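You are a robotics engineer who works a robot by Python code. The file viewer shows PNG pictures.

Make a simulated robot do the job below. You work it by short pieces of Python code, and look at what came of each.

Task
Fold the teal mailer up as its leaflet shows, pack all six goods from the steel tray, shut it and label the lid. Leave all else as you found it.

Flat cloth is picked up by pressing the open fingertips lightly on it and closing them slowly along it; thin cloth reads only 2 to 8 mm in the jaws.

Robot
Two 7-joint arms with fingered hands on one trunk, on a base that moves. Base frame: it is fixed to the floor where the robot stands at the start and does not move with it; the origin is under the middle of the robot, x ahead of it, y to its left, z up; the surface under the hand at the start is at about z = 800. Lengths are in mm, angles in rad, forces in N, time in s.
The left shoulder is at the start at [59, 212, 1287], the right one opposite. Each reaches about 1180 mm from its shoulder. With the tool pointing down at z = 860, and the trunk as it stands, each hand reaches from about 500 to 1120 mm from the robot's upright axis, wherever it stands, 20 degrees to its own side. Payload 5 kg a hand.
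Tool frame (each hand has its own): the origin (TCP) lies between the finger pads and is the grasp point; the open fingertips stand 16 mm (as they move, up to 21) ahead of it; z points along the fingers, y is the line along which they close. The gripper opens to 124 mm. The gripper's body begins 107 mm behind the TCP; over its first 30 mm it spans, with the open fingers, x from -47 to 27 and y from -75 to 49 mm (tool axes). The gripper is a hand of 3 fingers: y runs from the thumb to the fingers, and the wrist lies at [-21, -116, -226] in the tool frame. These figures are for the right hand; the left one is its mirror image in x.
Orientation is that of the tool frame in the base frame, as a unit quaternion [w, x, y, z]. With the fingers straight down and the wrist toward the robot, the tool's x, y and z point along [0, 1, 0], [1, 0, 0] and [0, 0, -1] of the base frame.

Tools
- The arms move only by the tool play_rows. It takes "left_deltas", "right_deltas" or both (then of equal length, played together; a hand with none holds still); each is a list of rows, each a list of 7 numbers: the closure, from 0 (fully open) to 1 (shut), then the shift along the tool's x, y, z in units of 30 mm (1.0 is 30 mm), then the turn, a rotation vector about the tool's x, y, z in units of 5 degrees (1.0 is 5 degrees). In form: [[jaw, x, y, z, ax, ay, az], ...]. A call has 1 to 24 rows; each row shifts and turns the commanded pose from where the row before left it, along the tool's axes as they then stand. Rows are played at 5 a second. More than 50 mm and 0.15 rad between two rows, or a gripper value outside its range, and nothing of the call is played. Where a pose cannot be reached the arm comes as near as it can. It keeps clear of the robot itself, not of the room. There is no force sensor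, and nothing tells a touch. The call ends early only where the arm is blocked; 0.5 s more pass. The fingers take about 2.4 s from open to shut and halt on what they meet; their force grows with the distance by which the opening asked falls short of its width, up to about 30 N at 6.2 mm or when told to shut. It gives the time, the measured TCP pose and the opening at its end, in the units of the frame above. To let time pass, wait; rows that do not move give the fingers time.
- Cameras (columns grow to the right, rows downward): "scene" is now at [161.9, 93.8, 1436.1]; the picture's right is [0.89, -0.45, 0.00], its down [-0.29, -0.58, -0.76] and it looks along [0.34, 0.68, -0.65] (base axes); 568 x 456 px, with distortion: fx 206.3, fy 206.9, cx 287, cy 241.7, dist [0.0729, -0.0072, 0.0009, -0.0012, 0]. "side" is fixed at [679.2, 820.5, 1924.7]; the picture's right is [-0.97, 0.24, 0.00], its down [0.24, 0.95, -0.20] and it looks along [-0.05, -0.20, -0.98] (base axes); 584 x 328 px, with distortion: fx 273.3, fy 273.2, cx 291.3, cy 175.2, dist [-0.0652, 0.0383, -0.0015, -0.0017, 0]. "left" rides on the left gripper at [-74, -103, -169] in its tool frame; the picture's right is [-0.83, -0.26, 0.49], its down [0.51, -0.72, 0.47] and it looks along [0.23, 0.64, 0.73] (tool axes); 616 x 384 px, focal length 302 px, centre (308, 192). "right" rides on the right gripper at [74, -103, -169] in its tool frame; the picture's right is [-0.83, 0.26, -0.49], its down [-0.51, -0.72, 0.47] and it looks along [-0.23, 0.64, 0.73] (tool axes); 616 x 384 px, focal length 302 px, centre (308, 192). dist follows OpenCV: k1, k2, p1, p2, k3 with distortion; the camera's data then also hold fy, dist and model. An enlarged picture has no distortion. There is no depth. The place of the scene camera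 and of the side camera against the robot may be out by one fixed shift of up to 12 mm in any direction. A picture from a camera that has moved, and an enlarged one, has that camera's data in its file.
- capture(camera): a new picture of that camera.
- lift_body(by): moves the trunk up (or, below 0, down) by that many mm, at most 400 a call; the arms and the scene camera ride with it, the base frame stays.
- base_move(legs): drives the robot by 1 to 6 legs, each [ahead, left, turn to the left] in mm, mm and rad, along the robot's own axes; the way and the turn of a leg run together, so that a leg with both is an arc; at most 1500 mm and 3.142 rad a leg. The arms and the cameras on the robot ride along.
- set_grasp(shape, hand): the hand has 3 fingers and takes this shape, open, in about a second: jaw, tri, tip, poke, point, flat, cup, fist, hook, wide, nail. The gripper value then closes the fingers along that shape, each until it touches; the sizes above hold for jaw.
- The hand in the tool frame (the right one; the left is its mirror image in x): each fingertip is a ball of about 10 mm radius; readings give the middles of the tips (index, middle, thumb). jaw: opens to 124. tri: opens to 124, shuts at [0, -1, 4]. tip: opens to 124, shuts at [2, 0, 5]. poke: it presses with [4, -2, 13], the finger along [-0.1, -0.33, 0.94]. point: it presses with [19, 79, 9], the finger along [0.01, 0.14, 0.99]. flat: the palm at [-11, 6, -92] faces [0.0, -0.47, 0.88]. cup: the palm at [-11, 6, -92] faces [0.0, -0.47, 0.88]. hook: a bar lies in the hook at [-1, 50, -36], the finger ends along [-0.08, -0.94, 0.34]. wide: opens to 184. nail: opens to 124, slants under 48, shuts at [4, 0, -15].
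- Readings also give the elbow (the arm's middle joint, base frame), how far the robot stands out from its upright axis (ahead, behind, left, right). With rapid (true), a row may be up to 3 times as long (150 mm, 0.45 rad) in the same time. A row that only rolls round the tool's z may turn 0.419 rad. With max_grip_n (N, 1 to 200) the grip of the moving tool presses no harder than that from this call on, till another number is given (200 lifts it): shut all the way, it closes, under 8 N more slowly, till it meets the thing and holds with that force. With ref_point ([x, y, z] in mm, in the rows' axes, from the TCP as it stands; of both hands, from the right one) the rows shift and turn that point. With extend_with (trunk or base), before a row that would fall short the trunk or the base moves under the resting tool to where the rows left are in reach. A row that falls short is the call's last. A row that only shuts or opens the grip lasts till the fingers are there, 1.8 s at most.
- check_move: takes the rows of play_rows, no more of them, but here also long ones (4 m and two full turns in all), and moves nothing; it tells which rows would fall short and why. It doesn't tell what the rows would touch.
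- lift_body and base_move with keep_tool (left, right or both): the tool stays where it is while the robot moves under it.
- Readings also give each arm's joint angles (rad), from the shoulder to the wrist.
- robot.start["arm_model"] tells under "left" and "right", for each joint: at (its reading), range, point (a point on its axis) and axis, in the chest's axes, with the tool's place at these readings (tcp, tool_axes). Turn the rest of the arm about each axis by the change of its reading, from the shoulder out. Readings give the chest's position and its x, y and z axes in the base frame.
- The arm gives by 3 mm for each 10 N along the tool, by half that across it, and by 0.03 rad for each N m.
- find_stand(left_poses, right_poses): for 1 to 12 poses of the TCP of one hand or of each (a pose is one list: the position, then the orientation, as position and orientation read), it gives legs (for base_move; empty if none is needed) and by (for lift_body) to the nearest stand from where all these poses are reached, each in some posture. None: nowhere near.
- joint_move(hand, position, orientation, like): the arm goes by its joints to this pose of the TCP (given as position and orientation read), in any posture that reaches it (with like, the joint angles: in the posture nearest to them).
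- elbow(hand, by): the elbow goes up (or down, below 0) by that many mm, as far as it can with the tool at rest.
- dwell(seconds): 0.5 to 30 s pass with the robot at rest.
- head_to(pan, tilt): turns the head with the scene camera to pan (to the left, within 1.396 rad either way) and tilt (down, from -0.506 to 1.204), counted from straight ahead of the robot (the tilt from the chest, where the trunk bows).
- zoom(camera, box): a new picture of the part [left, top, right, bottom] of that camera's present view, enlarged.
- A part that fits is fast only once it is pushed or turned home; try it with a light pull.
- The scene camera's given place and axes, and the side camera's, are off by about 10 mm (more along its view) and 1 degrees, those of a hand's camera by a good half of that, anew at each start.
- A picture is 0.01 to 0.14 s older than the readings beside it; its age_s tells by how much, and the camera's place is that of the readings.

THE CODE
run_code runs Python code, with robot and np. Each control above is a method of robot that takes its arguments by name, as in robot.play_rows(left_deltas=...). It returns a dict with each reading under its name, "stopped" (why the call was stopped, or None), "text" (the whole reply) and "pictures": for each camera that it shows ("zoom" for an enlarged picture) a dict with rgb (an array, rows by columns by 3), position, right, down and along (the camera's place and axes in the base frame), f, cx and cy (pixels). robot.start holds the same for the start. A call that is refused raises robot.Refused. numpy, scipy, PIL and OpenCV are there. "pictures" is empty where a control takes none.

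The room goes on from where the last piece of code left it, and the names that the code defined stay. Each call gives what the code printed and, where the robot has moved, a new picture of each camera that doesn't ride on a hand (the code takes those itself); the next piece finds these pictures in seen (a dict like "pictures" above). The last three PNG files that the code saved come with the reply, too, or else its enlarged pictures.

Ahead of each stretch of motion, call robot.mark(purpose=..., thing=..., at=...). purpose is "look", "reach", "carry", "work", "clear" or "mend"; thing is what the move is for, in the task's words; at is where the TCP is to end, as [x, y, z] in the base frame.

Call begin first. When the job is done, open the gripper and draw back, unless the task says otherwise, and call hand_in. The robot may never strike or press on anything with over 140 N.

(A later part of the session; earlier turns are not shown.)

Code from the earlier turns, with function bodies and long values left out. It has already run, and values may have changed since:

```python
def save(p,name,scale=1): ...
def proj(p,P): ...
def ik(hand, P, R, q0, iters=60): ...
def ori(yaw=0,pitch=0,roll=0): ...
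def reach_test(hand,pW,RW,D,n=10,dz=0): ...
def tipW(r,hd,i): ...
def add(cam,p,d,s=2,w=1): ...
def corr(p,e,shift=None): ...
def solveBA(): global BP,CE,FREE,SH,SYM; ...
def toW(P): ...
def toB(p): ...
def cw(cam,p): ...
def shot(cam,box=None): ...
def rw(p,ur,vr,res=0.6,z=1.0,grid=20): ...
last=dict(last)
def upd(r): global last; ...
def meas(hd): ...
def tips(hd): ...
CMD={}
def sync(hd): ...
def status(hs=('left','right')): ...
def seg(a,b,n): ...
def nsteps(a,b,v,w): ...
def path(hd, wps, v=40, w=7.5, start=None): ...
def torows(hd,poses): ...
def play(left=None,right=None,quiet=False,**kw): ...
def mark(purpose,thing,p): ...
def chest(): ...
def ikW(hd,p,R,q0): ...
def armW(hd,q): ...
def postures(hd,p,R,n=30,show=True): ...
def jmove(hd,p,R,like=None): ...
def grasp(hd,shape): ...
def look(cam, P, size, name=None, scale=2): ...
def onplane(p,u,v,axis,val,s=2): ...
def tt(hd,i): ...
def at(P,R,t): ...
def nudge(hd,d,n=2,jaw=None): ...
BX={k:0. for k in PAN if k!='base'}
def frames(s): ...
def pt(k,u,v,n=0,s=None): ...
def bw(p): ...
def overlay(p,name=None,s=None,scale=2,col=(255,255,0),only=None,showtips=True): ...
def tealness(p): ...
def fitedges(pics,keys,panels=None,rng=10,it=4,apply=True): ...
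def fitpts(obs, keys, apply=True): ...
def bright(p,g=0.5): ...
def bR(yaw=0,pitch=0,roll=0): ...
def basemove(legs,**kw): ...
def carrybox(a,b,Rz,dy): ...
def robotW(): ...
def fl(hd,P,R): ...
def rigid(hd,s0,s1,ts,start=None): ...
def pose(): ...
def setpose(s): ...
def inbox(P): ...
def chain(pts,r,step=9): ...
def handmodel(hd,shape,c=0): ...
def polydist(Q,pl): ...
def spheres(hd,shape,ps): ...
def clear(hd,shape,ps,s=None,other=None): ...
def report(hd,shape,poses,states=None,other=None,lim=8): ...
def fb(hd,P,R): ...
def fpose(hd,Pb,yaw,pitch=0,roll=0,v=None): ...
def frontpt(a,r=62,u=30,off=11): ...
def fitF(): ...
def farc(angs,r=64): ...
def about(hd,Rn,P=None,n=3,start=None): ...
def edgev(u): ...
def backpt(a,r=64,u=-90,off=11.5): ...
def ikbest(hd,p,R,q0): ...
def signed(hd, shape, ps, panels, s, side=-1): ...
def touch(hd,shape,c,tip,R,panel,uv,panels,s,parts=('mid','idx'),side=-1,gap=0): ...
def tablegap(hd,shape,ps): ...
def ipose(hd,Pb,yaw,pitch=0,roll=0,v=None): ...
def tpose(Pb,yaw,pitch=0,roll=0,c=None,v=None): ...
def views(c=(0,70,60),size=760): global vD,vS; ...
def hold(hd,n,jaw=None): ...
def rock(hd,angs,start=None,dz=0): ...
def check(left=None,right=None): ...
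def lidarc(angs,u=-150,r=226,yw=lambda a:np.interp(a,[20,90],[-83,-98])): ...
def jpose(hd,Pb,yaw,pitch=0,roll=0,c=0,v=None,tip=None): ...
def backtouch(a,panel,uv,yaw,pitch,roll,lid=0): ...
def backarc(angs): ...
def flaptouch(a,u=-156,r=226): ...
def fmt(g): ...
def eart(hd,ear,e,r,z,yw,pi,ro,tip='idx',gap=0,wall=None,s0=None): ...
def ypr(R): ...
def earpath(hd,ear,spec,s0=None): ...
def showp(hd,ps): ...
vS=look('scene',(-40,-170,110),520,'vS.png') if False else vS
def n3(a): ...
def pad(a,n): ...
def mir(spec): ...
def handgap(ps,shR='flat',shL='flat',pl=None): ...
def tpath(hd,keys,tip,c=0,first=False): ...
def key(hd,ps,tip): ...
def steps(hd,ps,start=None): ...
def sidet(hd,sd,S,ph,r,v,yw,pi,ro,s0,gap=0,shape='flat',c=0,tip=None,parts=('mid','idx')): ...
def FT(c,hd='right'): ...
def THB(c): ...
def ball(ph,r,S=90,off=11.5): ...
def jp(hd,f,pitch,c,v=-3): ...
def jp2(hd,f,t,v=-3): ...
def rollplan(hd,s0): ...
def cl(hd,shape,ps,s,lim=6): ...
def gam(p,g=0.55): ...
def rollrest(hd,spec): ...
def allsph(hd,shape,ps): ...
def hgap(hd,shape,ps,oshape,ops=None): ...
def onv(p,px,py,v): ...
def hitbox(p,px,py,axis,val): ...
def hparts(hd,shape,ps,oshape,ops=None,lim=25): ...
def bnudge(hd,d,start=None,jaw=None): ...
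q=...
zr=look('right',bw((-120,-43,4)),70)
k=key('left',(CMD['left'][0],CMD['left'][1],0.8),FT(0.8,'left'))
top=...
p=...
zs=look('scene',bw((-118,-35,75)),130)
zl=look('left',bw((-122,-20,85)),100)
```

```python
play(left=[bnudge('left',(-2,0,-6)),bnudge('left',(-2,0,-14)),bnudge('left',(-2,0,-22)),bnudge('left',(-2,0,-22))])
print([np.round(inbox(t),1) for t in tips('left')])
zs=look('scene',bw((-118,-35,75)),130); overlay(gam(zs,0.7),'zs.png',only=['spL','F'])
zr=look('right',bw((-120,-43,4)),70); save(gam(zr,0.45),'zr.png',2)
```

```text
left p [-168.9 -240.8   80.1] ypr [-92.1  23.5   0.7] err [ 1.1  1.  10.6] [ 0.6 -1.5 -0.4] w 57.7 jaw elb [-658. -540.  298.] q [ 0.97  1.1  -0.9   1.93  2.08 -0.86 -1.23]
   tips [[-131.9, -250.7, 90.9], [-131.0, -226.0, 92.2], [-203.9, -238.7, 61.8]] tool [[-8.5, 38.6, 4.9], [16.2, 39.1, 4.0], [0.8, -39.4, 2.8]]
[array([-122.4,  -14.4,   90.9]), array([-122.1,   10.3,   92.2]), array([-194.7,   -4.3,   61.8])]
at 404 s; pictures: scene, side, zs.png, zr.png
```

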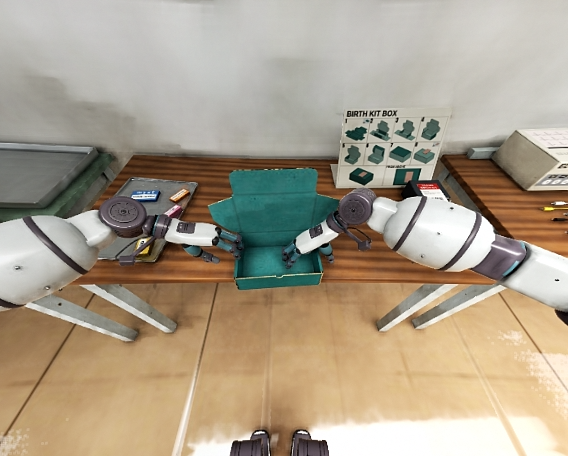

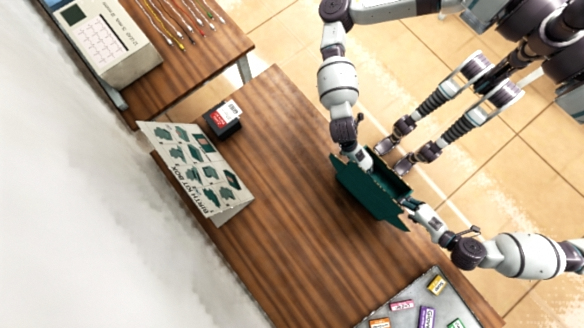

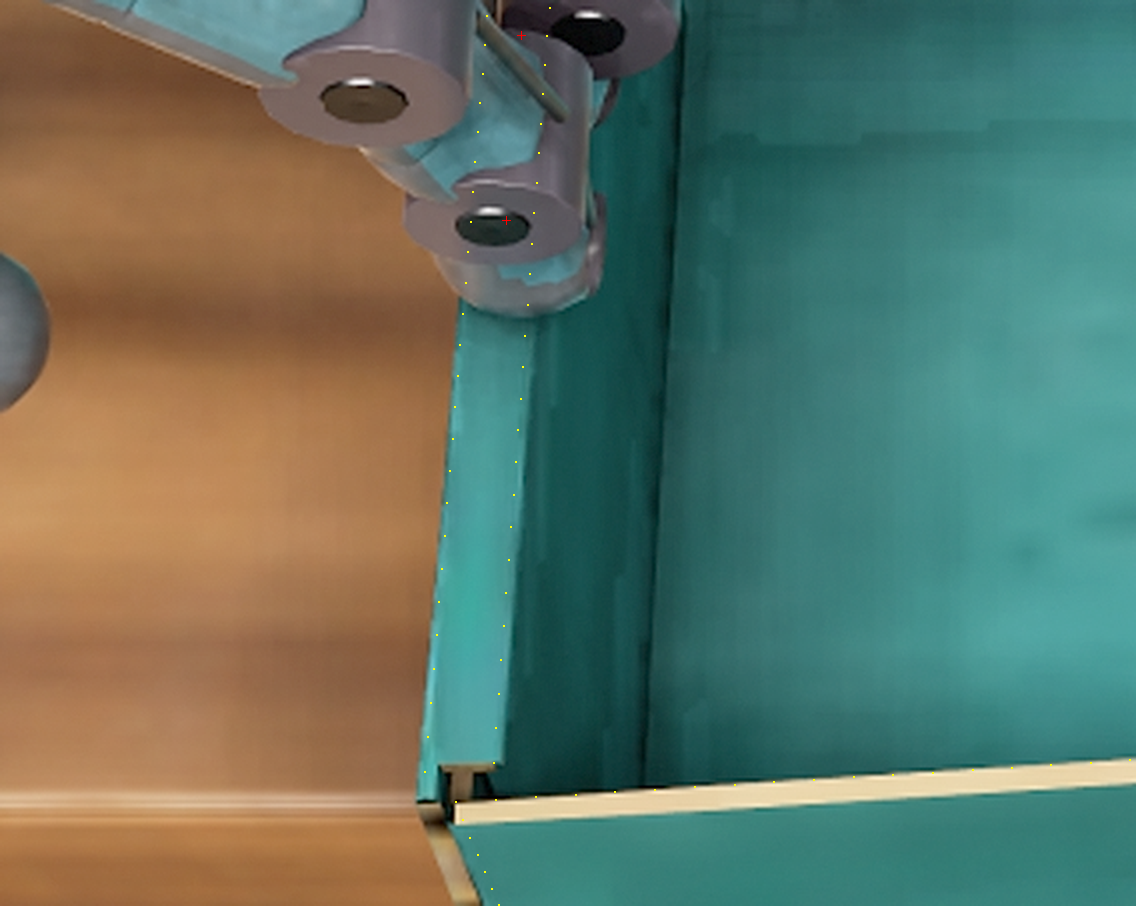

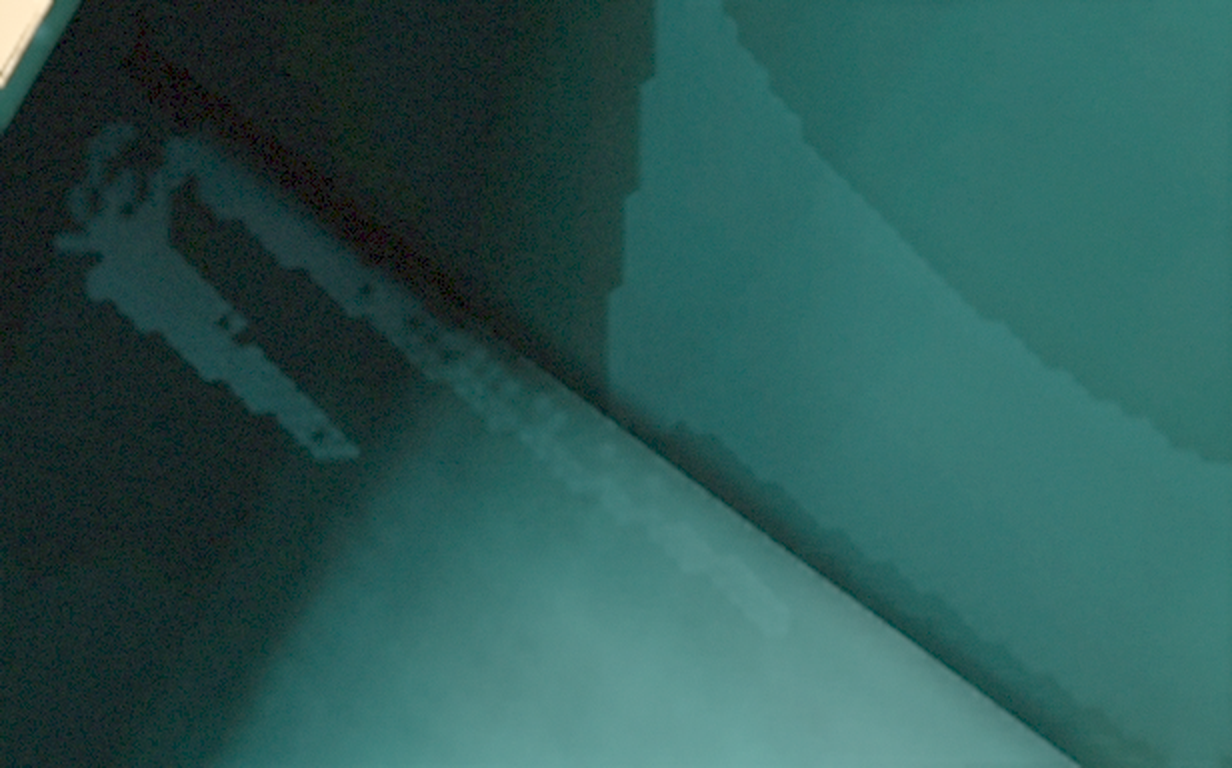

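```python
mark('clear','left inner wall of the teal mailer',bnudge('left',(0,0,40))[0])
play(left=[bnudge('left',(0,0,14)),bnudge('left',(0,0,40))])
zs=look('scene',bw((-118,-35,75)),130); overlay(gam(zs,0.7),'zs.png',only=['spL','F'])
zr=look('right',bw((-120,-43,4)),70); save(gam(zr,0.45),'zr.png',2)
zt=look('left',bw((120,-43,4)),70); save(gam(zt,0.45),'zt.png',2)
```

```text
left p [-170.8 -242.3  109.2] ypr [-91.8  21.9   0.2] err [-0.7 -0.5 -0.3] [ 0.2  0.1 -0.3] w 55.8 jaw elb [-664. -535.  316.] q [ 1.03  1.13 -0.91  1.96  2.05 -0.87 -1.14]
   tips [[-134.5, -251.3, 118.1], [-134.0, -227.4, 119.7], [-206.3, -240.4, 91.9]] tool [[-7.9, 37.2, 5.4], [16.1, 37.6, 3.9], [0.8, -39.4, 2.8]]
at 412 s; pictures: scene, side, zs.png, zr.png, zt.png
```

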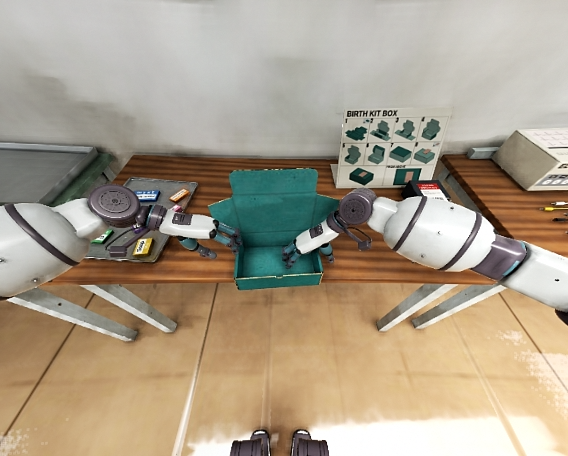

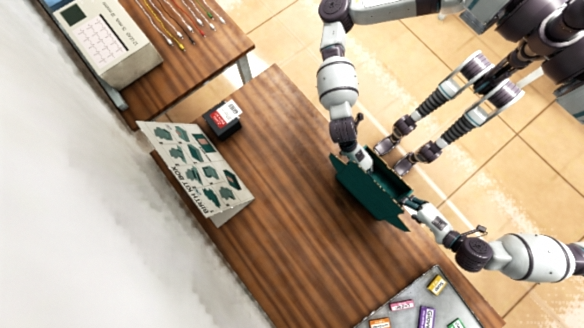

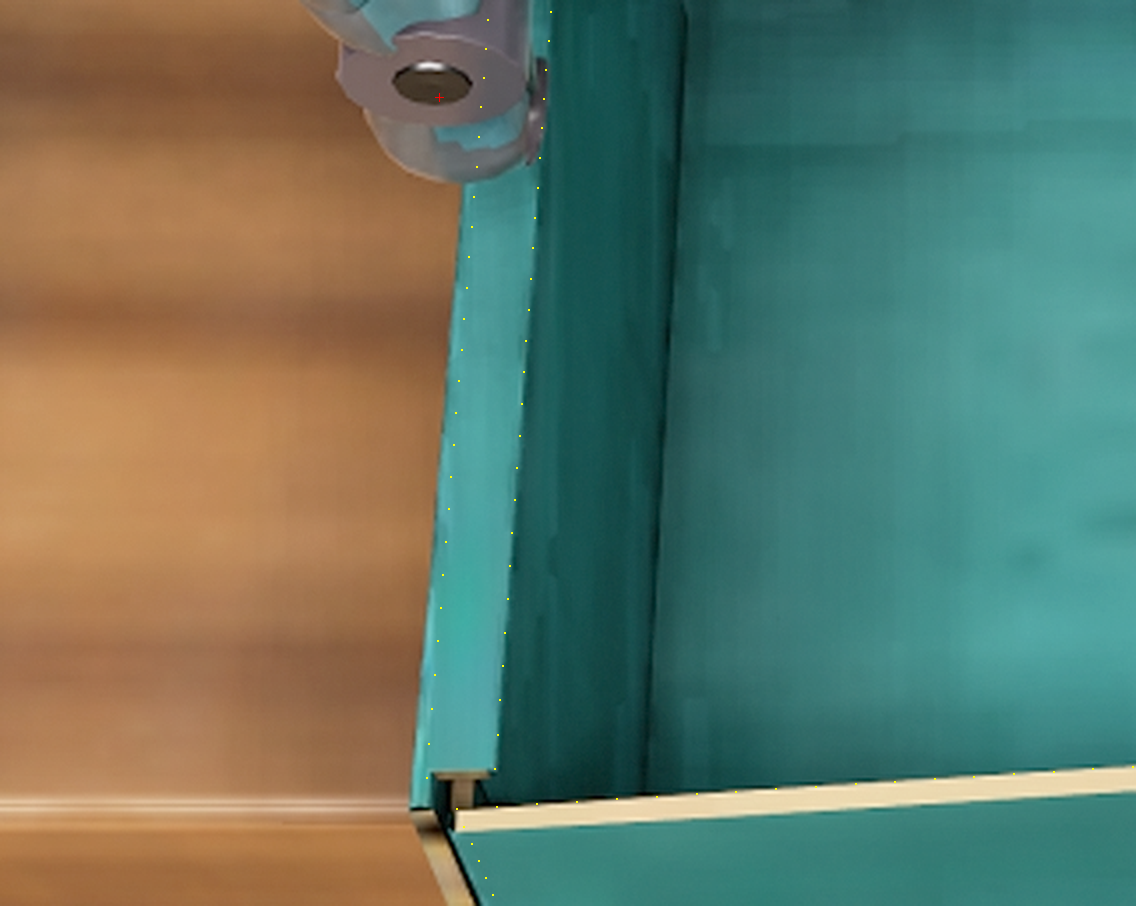

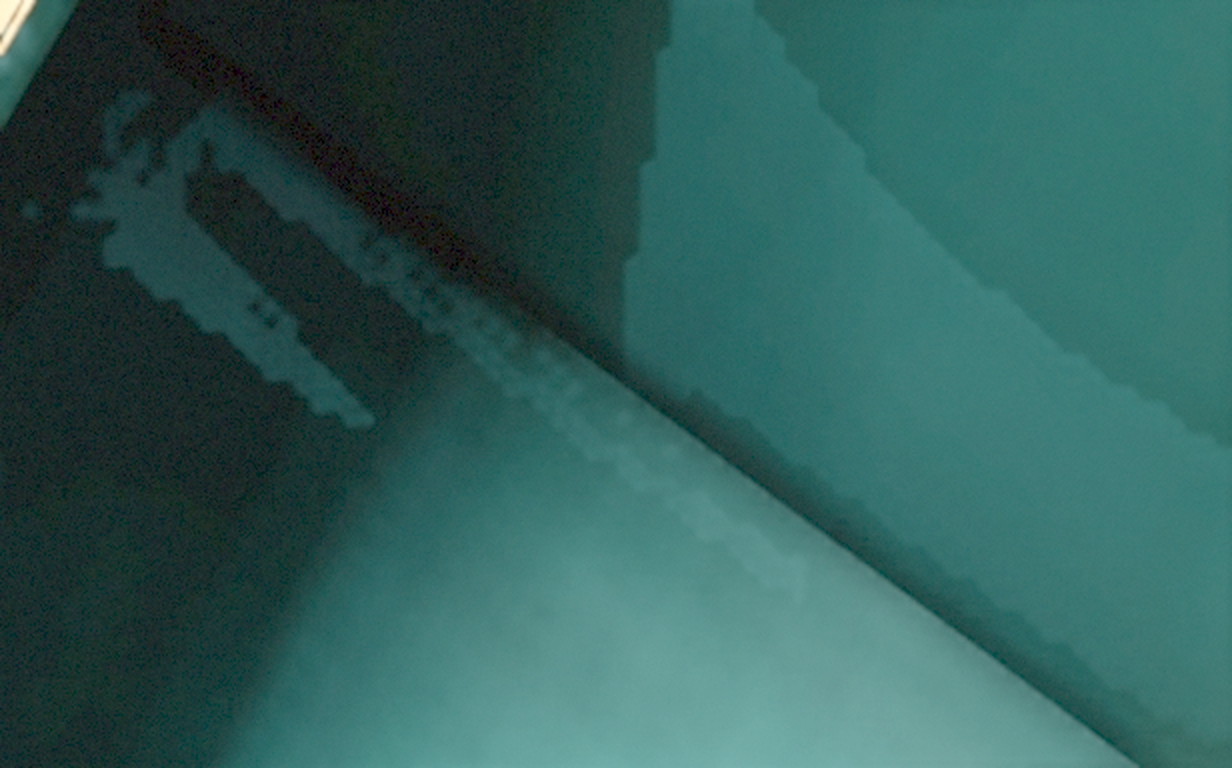

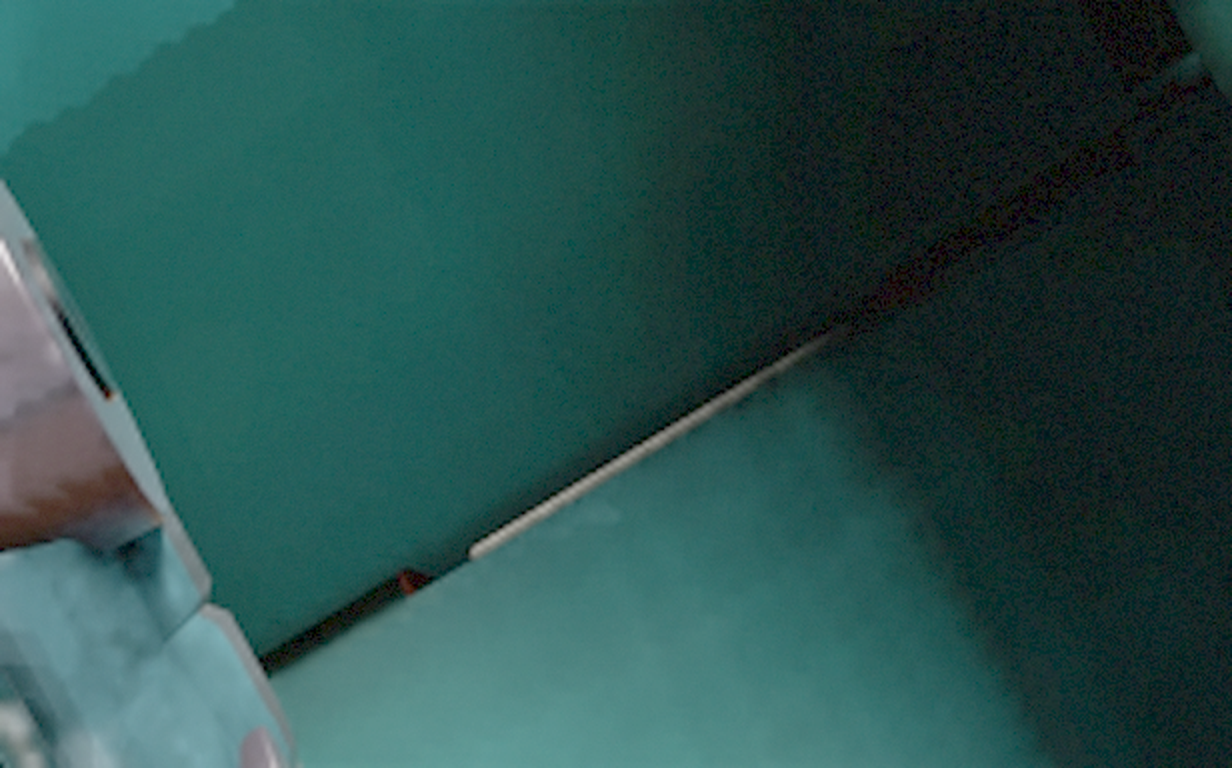

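```python
BX.update(spL=90,IL=90,spR=82,IR=98)
k=key('right',(CMD['right'][0],CMD['right'][1],0),FT(0,'right')); print(k)
top=tpath('right',[k,(1,(30,-3,16),90,-5,0,0.0),(3,(56,-3,76),90,4,0,0.22),(2,(95,-3,106),90,16,0,0.39),(2,(122.5,-3,101),90,22,0,0.55)],lambda c:FT(c,'right'))
for p in top: print(round(p[2],2),cl('right','jaw',p,BX,10))
mark('work','top of the right inner wall of the teal mailer',top[-1][0])
play(right=top)
views((20,-190,90),520)
fitedges([vS,vD],['x','y','yaw','B'],rng=8,it=4)
print([np.round(inbox(t),1) for t in tips('right')])
zs=look('scene',bw((118,-35,75)),130); overlay(gam(zs,0.7),'zs.png',only=['spR','F'])
zr=look('right',bw((122,-20,85)),100); overlay(gam(zr,0.7),'zr.png',only=['spR','F'])
zl=look('left',bw((120,-10,85)),120); overlay(gam(zl,0.7),'zl.png',only=['spR','F'])
```

```text
(0, (np.float64(32.90885993789274), np.float64(-2.756312780367938), np.float64(2.0)), np.float64(89.61365368317588), np.float64(-4.999999999999995), np.float64(0.0), 0)
0.0 {'idx-base': 2.1, 'idx-table': 4.1, 'th-SR': 9.5, 'th-spR': 9.5, 'mid-base': 2.1, 'mid-table': 4.1}
0.04 {}
0.13 {}
0.22 {}
0.3 {}
0.39 {}
0.47 {}
0.55 {'idx-SR': 6.9, 'idx-spR': 4.9, 'idx-IR': 4.9, 'mid-SR': 6.9, 'mid-spR': 4.9, 'mid-IR': 4.9}
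right p [ 150.8 -250.9   91.6] ypr [88.5 21.9 -0.1] err [ 0.9 -1.   0.1] [ 0.1 -0.1 -0.1] w 55.6 jaw elb [ 566. -613.  288.] q [ 1.12  1.   -0.97  1.83  2.07 -1.02 -1.24]
   tips [[116.4, -258.4, 100.0], [114.2, -235.0, 101.3], [184.4, -251.5, 75.0]] tool [[8.5, 34.9, 4.9], [-14.9, 38.0, 4.8], [-0.3, -37.3, 2.9]]
fit {'x': -9.8, 'y': -239.4, 'yaw': -1.4, 'B': 88.1} n [185, 124] med 0.37
[array([126.6, -16. , 100. ]), array([123.8,   7.4, 101.3]), array([194.4,  -7.4,  75. ])]
at 415 s; pictures: scene, side, zs.png, zr.png, zl.png
```

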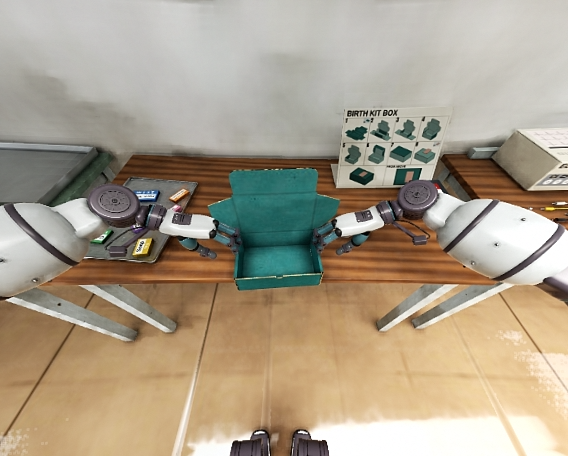

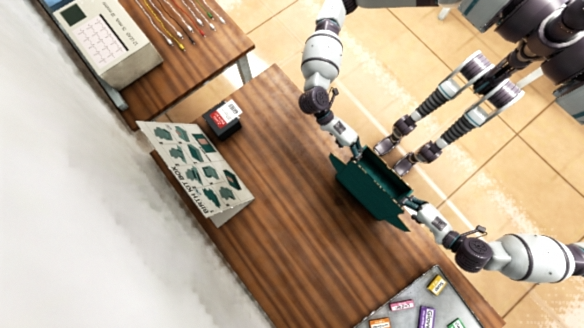

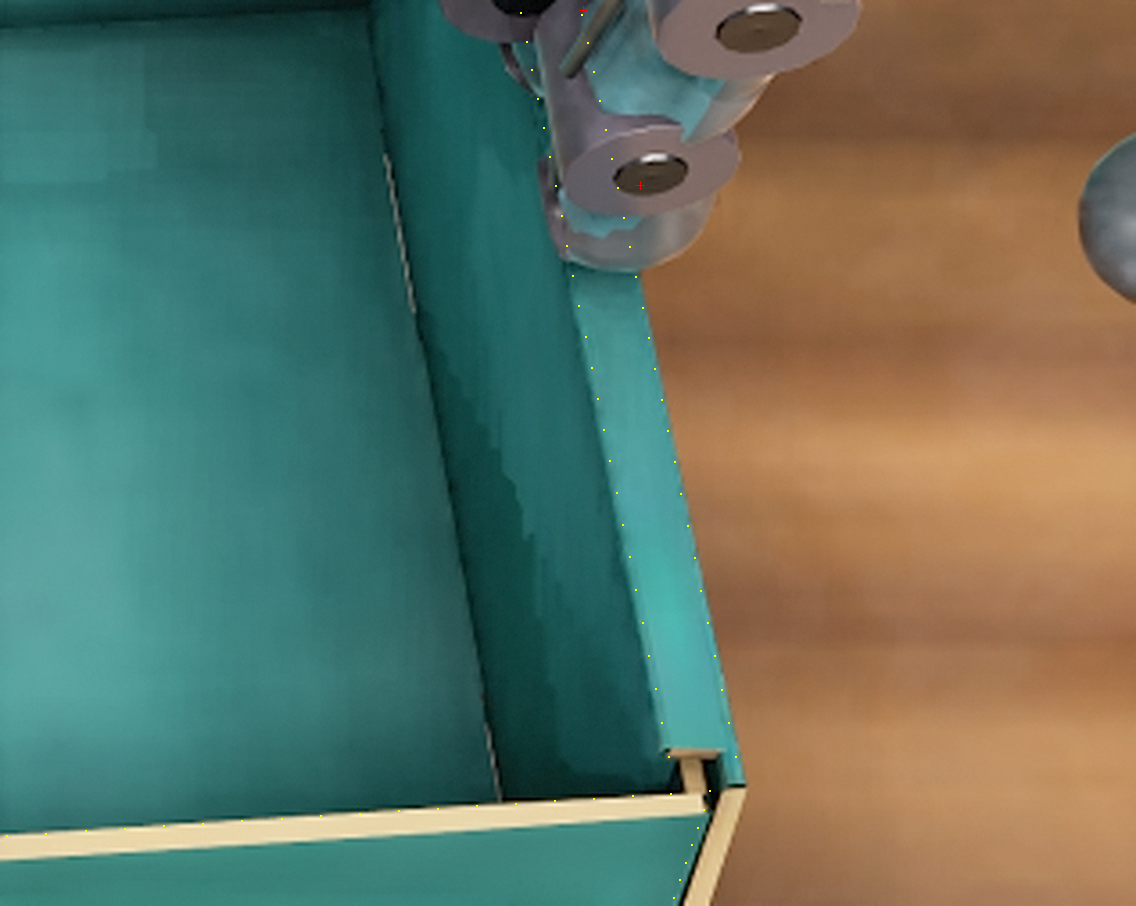

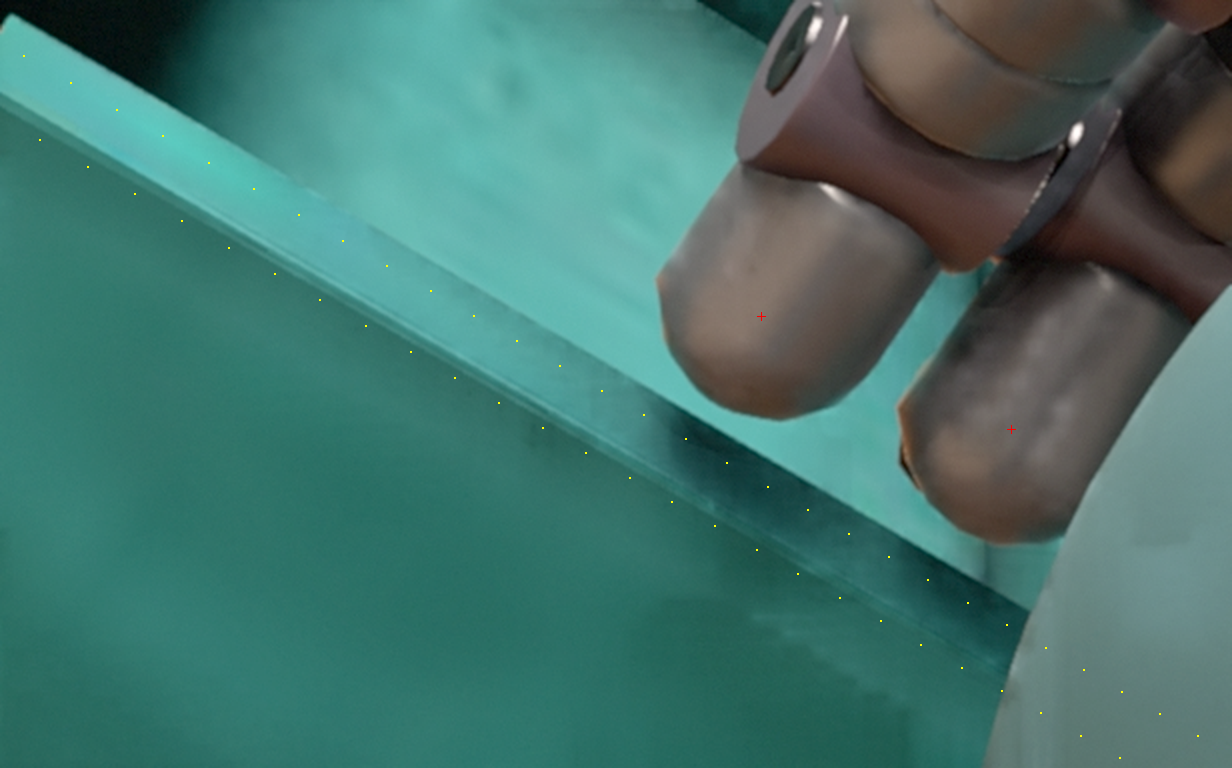

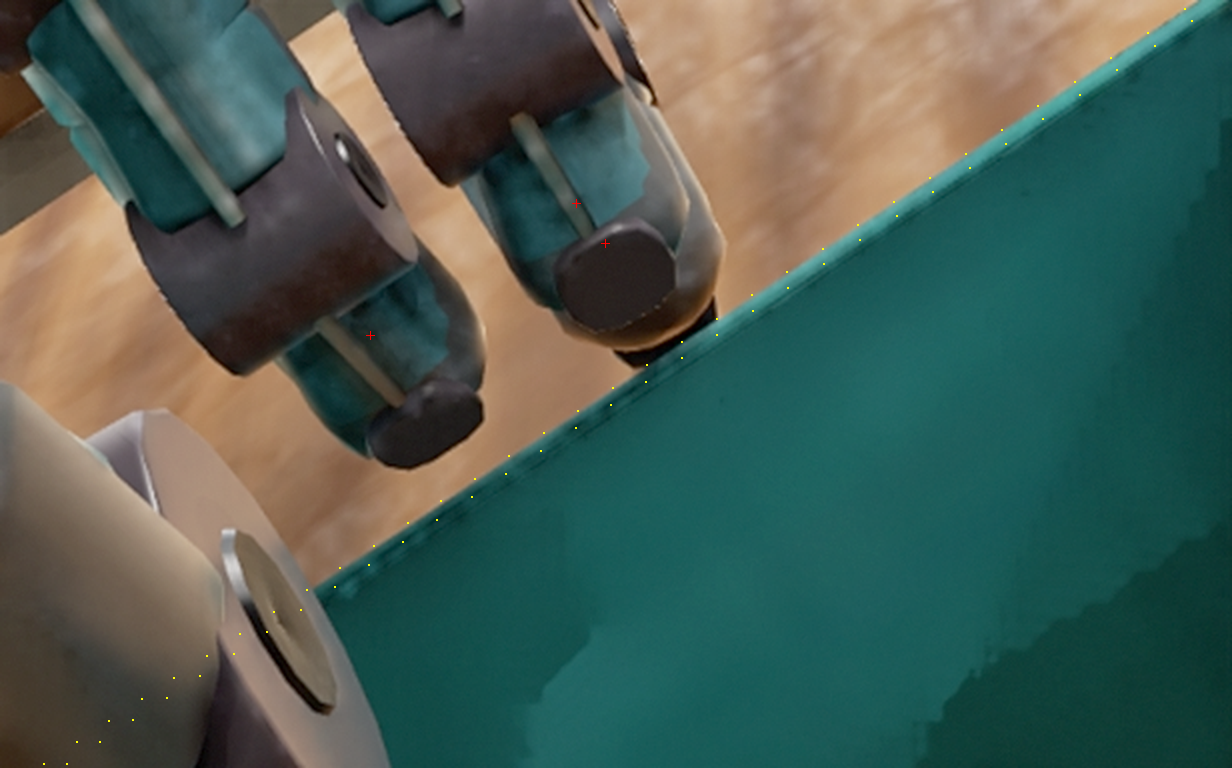

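```python
status()
play(right=[bnudge('right',(-1,0,-6)),bnudge('right',(-1,0,-14)),bnudge('right',(-1,0,-22)),bnudge('right',(-1,0,-22))])
status()
p=look('scene',bw((118,-35,75)),130,'a')
q=look('left',bw((120,-43,4)),70,'b')
save(gam(q,0.45),'b')
```

```text
left p [-170.3 -240.6  108.6] ypr [-91.8  21.9   0.1] err [-0.2  1.2 -0.9] [ 0.1  0.1 -0.3] w 56.2 jaw elb [-663. -536.  313.] q [ 1.03  1.13 -0.91  1.96  2.05 -0.87 -1.14]
   tips [[-134.0, -249.7, 117.5], [-132.6, -225.4, 118.8], [-205.8, -238.7, 91.3]] tool [[-7.9, 37.2, 5.4], [16.4, 38.3, 4.4], [0.8, -39.4, 2.8]]
right p [ 150.8 -250.9   91.6] ypr [88.5 21.9 -0.1] err [ 0.9 -1.   0.1] [ 0.1 -0.1 -0.1] w 55.6 jaw elb [ 566. -613.  288.] q [ 1.12  1.   -0.97  1.83  2.07 -1.02 -1.24]
   tips [[116.4, -258.4, 100.0], [114.2, -235.0, 101.3], [184.4, -251.5, 75.0]] tool [[8.5, 34.9, 4.9], [-14.9, 38.0, 4.8], [-0.3, -37.3, 2.9]]
right p [ 150.3 -251.7   81. ] ypr [88.9 23.3 -0.8] err [ 1.4 -1.9 11.5] [0.8 1.3 0.1] w 58.5 jaw elb [ 563. -618.  284.] q [ 1.1   1.   -0.97  1.81  2.1  -1.01 -1.3 ]
   tips [[112.6, -259.0, 91.3], [112.5, -236.1, 92.8], [184.3, -252.2, 63.1]] tool [[8.0, 38.6, 5.3], [-14.9, 39.7, 4.4], [-0.1, -38.3, 3.0]]
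left p [-170.5 -242.1  108. ] ypr [-91.8  21.9   0.1] err [-0.4 -0.3 -1.5] [ 0.1  0.1 -0.3] w 56.2 jaw elb [-664. -536.  316.] q [ 1.03  1.13 -0.91  1.96  2.05 -0.87 -1.14]
   tips [[-134.2, -251.2, 116.9], [-132.8, -226.9, 118.2], [-206.0, -240.2, 90.7]] tool [[-7.9, 37.2, 5.4], [16.4, 38.3, 4.4], [0.8, -39.4, 2.8]]
right p [ 150.3 -251.7   81. ] ypr [88.9 23.3 -0.8] err [ 1.4 -1.9 11.5] [0.8 1.3 0.1] w 58.5 jaw elb [ 563. -618.  284.] q [ 1.1   1.   -0.97  1.81  2.1  -1.01 -1.3 ]
   tips [[112.6, -259.0, 91.3], [112.5, -236.1, 92.8], [184.3, -252.2, 63.1]] tool [[8.0, 38.6, 5.3], [-14.9, 39.7, 4.4], [-0.1, -38.3, 3.0]]
Traceback (most recent call last):
  File "code152", line 4, in <module>
    p=look('scene',bw((118,-35,75)),130,'a')
  File "code14", line 9, in look
    if name: save(z,name,scale)
             ~~~~^^^^^^^^^^^^^^
  File "code1", line 8, in save
    im.save(name)
    ~~~~~~~^^^^^^
ValueError: unknown file extension:
at 416 s; pictures: scene, side, 704_zoom.png
```

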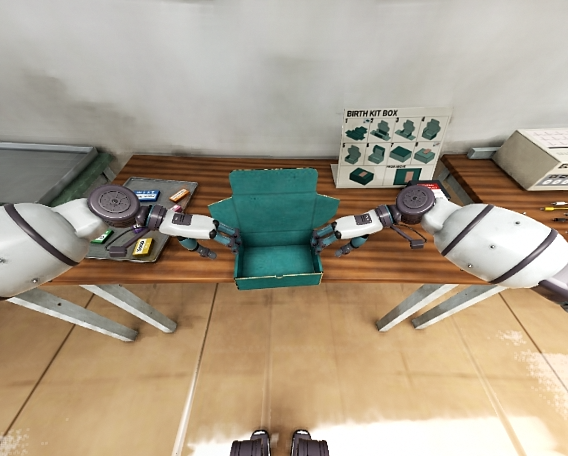

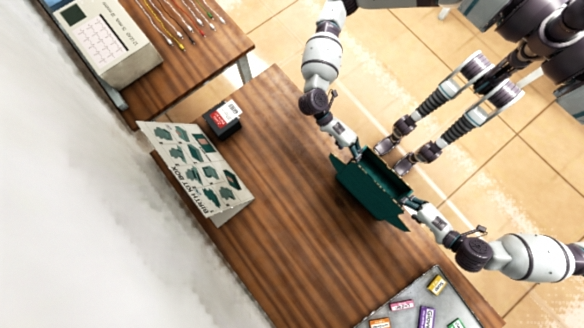

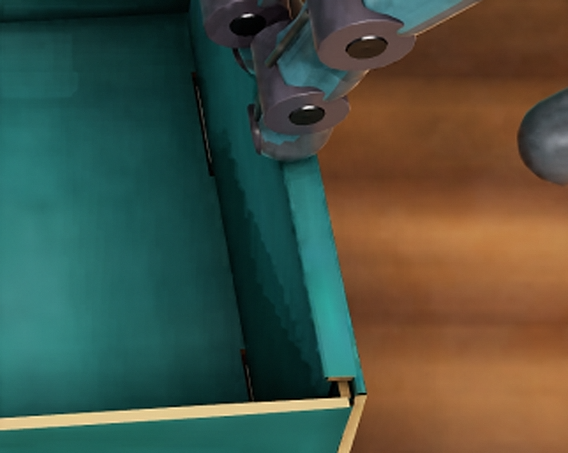

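```python
q=look('left',bw((120,-43,4)),70)
save(gam(q,0.45),'b0.png')
mark('clear','teal mailer',bw((160,-5,110)))
play(right=[bnudge('right',(0,0,12)),bnudge('right',(0,0,30)),bnudge('right',(0,0,42))])
status()
p=look('scene',bw((118,0,30)),150)
save(gam(p,0.6),'a.png')
q=look('left',bw((120,-43,4)),70)
save(gam(q,0.45),'b.png')
```

```text
right p [ 149.  -250.9  112.2] ypr [88.5 21.7 -0.2] err [ 0.  -1.   0.7] [ 0.2 -0.3 -0.1] w 55.4 jaw elb [ 567. -614.  300.] q [ 1.16  1.02 -0.98  1.86  2.09 -1.02 -1.21]
   tips [[112.5, -257.7, 121.3], [113.2, -235.1, 121.1], [183.4, -251.7, 95.2]] tool [[7.8, 37.1, 5.0], [-14.8, 36.9, 5.2], [-0.1, -38.3, 3.0]]
left p [-170.1 -240.2  107.9] ypr [-91.8  21.9   0.1] err [ 0.   1.6 -1.6] [ 0.1  0.1 -0.3] w 56.2 jaw elb [-664. -536.  316.] q [ 1.03  1.13 -0.91  1.97  2.05 -0.87 -1.14]
   tips [[-133.8, -249.2, 116.8], [-132.4, -225.0, 118.1], [-205.5, -238.3, 90.6]] tool [[-7.9, 37.2, 5.4], [16.4, 38.3, 4.4], [0.8, -39.4, 2.8]]
right p [ 149.  -250.9  112.2] ypr [88.5 21.7 -0.2] err [ 0.  -1.   0.7] [ 0.2 -0.3 -0.1] w 55.4 jaw elb [ 567. -614.  300.] q [ 1.16  1.02 -0.98  1.86  2.09 -1.02 -1.21]
   tips [[112.5, -257.7, 121.3], [113.2, -235.1, 121.1], [183.4, -251.7, 95.2]] tool [[7.8, 37.1, 5.0], [-14.8, 36.9, 5.2], [-0.1, -38.3, 3.0]]
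at 417 s; pictures: scene, side, b0.png, a.png, b.png
```

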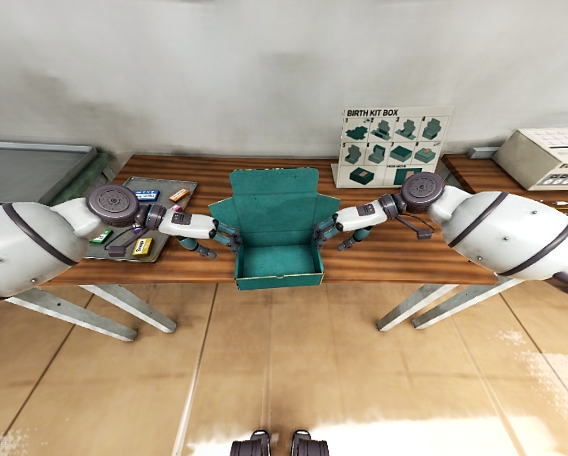

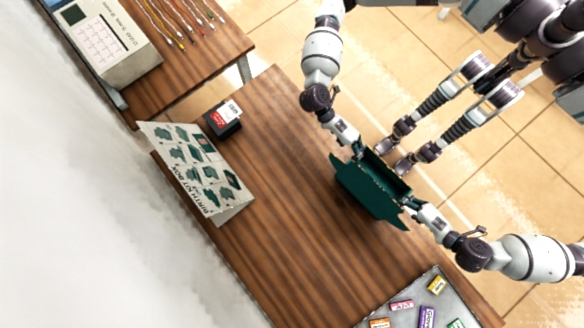

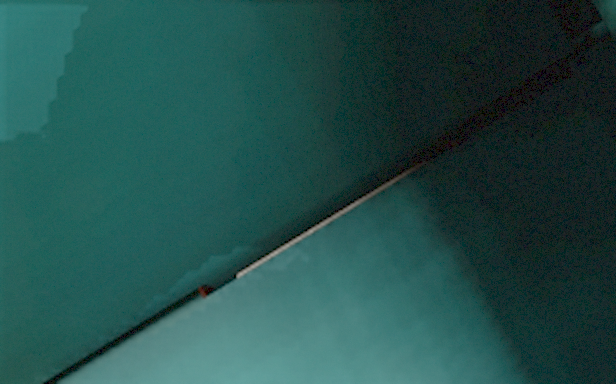

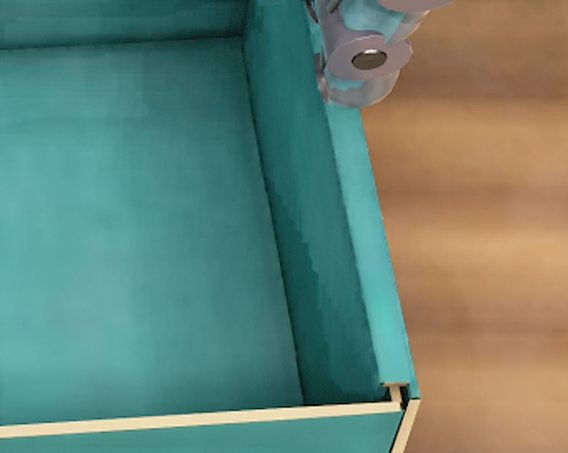

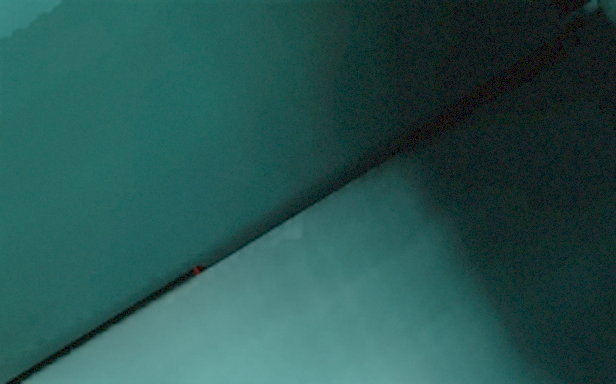

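```python
from PIL import Image
ims=[]
for cam,P in [('left',(120,-43,4)),('left',(120,43,4)),('right',(-120,-43,4)),('right',(-120,43,4))]:
    try:
        q=look(cam,bw(P),90)
        ims.append(gam(q,0.45)['rgb'])
    except Exception as e: print(cam,P,e)
im=np.vstack([np.hstack(ims[:2]),np.hstack(ims[2:4])])
Image.fromarray(im.astype(np.uint8)).save('a.png')
pl=shot('left'); pr=shot('right')
Image.fromarray(np.hstack([gam(pl,0.6)['rgb'],gam(pr,0.6)['rgb']]).astype(np.uint8)).save('b.png')
```

```text
at 417 s; pictures: a.png, b.png
```

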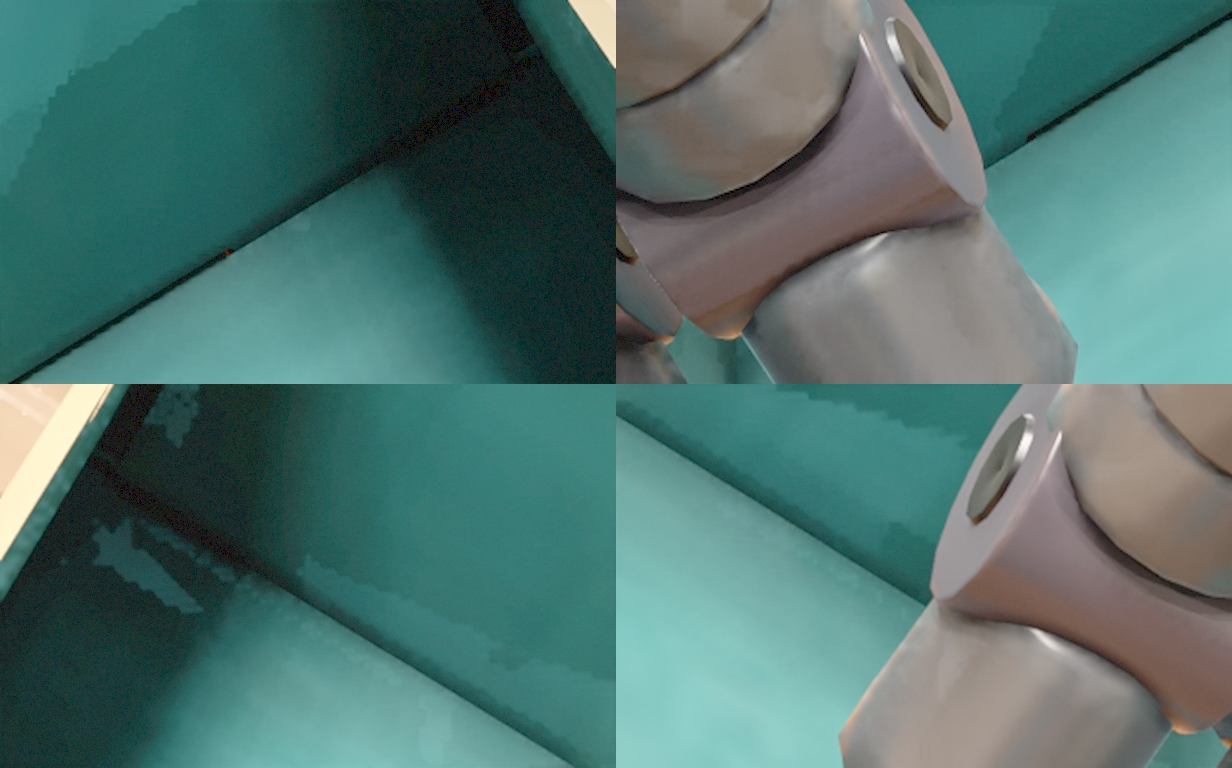

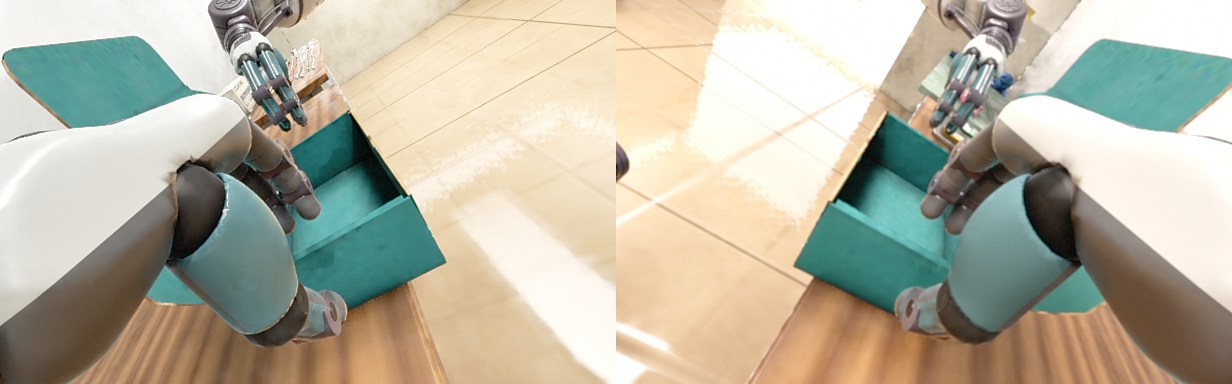

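```python
print(last['text'])
import inspect
ims=[]
for cam,P,s in [('left',(120,-20,4),45),('right',(-120,-20,4),45),('left',(120,-75,80),60),('right',(-120,-75,80),60)]:
    q=look(cam,bw(P),s)
    ims.append(gam(q,0.5)['rgb'])
im=np.vstack([np.hstack(ims[:2]),np.hstack(ims[2:4])])
Image.fromarray(im.astype(np.uint8)).save('a.png')
ims=[]
for P in [(-120,-50,60),(120,-50,60)]:
    q=look('scene',bw(P),120)
    ims.append(gam(q,0.6)['rgb'])
Image.fromarray(np.hstack(ims).astype(np.uint8)).save('b.png')
```

```text
clock: 417.2
left_position: [238.1, 847.3, 907.9]
left_orientation: [0.184, 0.952, 0.24, 0.047]
left_width: 56.2
left_shape: jaw
left_fingertips: [[-7.9, 37.2, 5.4], [16.4, 38.3, 4.4], [0.8, -39.4, 2.8]]
left_joint angles: [1.035, 1.127, -0.906, 1.967, 2.054, -0.874, -1.141]
left_elbow: [-265.1, 1126.1, 1116.2]
right_position: [388.8, 565.9, 912.2]
right_orientation: [-0.045, -0.242, 0.952, 0.183]
right_width: 55.4
right_shape: jaw
right_fingertips: [[7.8, 37.1, 5.0], [-14.8, 36.9, 5.2], [-0.1, -38.3, 3.0]]
right_joint angles: [1.164, 1.016, -0.983, 1.857, 2.086, -1.023, -1.213]
right_elbow: [284.4, 21.9, 1099.8]
right joints allow a turn about the tool's z of: [3.491, -2.443]
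trunk travel left (down, up): [-477.0, 87.0]
robot x, y, heading: [-204.1, 464.1, 0.425]
stands out: [684.0, 260.0, 724.0, 696.0]
chest position: [-164.2, 478.5, 1293.3]
chest axes: [[0.8412, 0.3764, -0.3882], [-0.4084, 0.9128, 0.0], [0.3544, 0.1585, 0.9216]]
head pan, tilt: [-0.002, 0.901]
at 417 s; pictures: a.png, b.png
```

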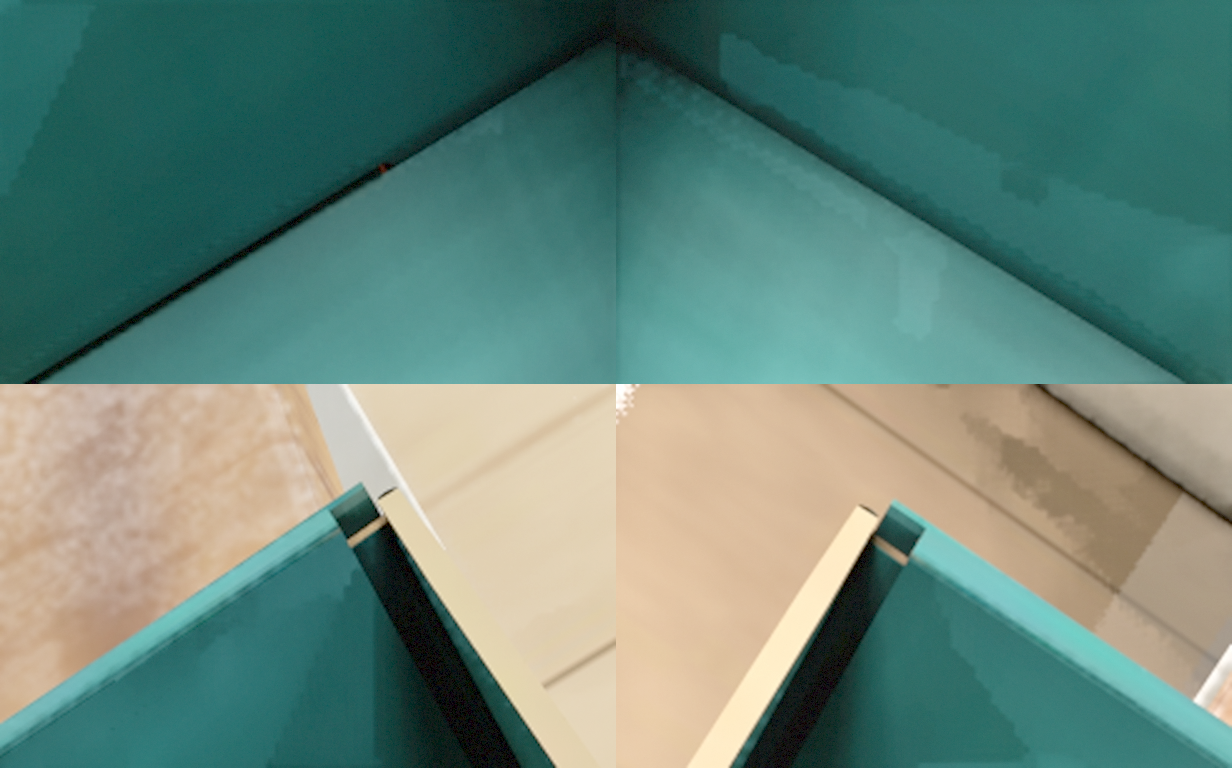

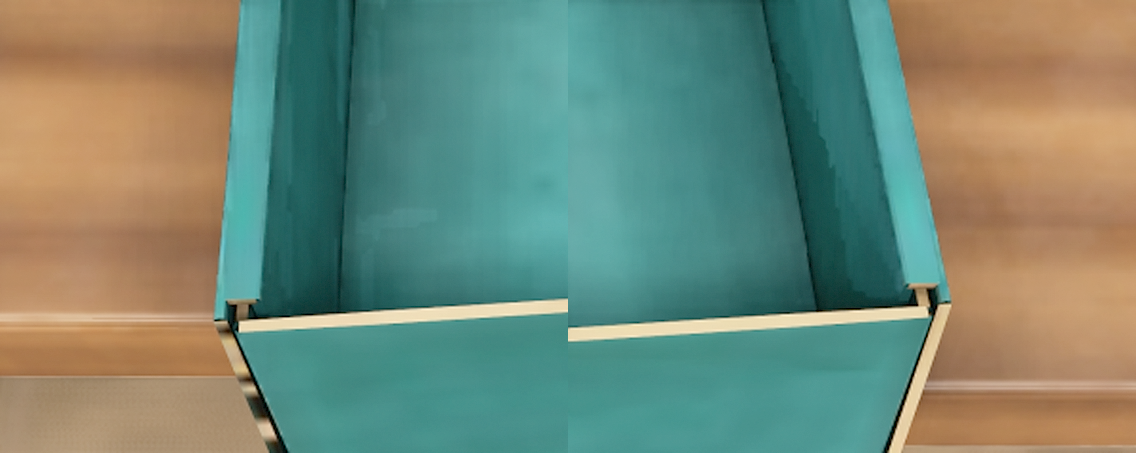

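```python
from scipy.ndimage import map_coordinates
def rectwall(p,sg,v0=-80,v1=30,z0=-4,z1=10,res=0.1,u=119.5):
    vs=np.arange(v0,v1,res); zs=np.arange(z1,z0,-res)
    V,Z=np.meshgrid(vs,zs)
    P=np.stack([np.full(V.size,sg*u),V.ravel(),Z.ravel()],1)
    Pw=np.array([bw(x) for x in [(0,0,0),(1,0,0),(0,1,0),(0,0,1)]])
    PW=Pw[0]+P@(Pw[1:]-Pw[0])
    uv=proj(p,PW)
    im=np.stack([map_coordinates(p['rgb'][...,k].astype(float),[uv[:,1],uv[:,0]],order=1) for k in range(3)],1).reshape(len(zs),len(vs),3)
    return im
out=[]
for cam,sg in [('left',1),('right',-1)]:
    acc=0
    for k in range(4):
        q=look(cam,bw((sg*120,-30,4)),125)
        acc=acc+rectwall(q,sg,z0=-10,z1=16)
    im=acc/4
    out.append(255*(im/255)**0.45)
Image.fromarray(np.vstack(out).clip(0,255).astype(np.uint8)).save('a.png')
```

```text
at 417 s; pictures: a.png
```

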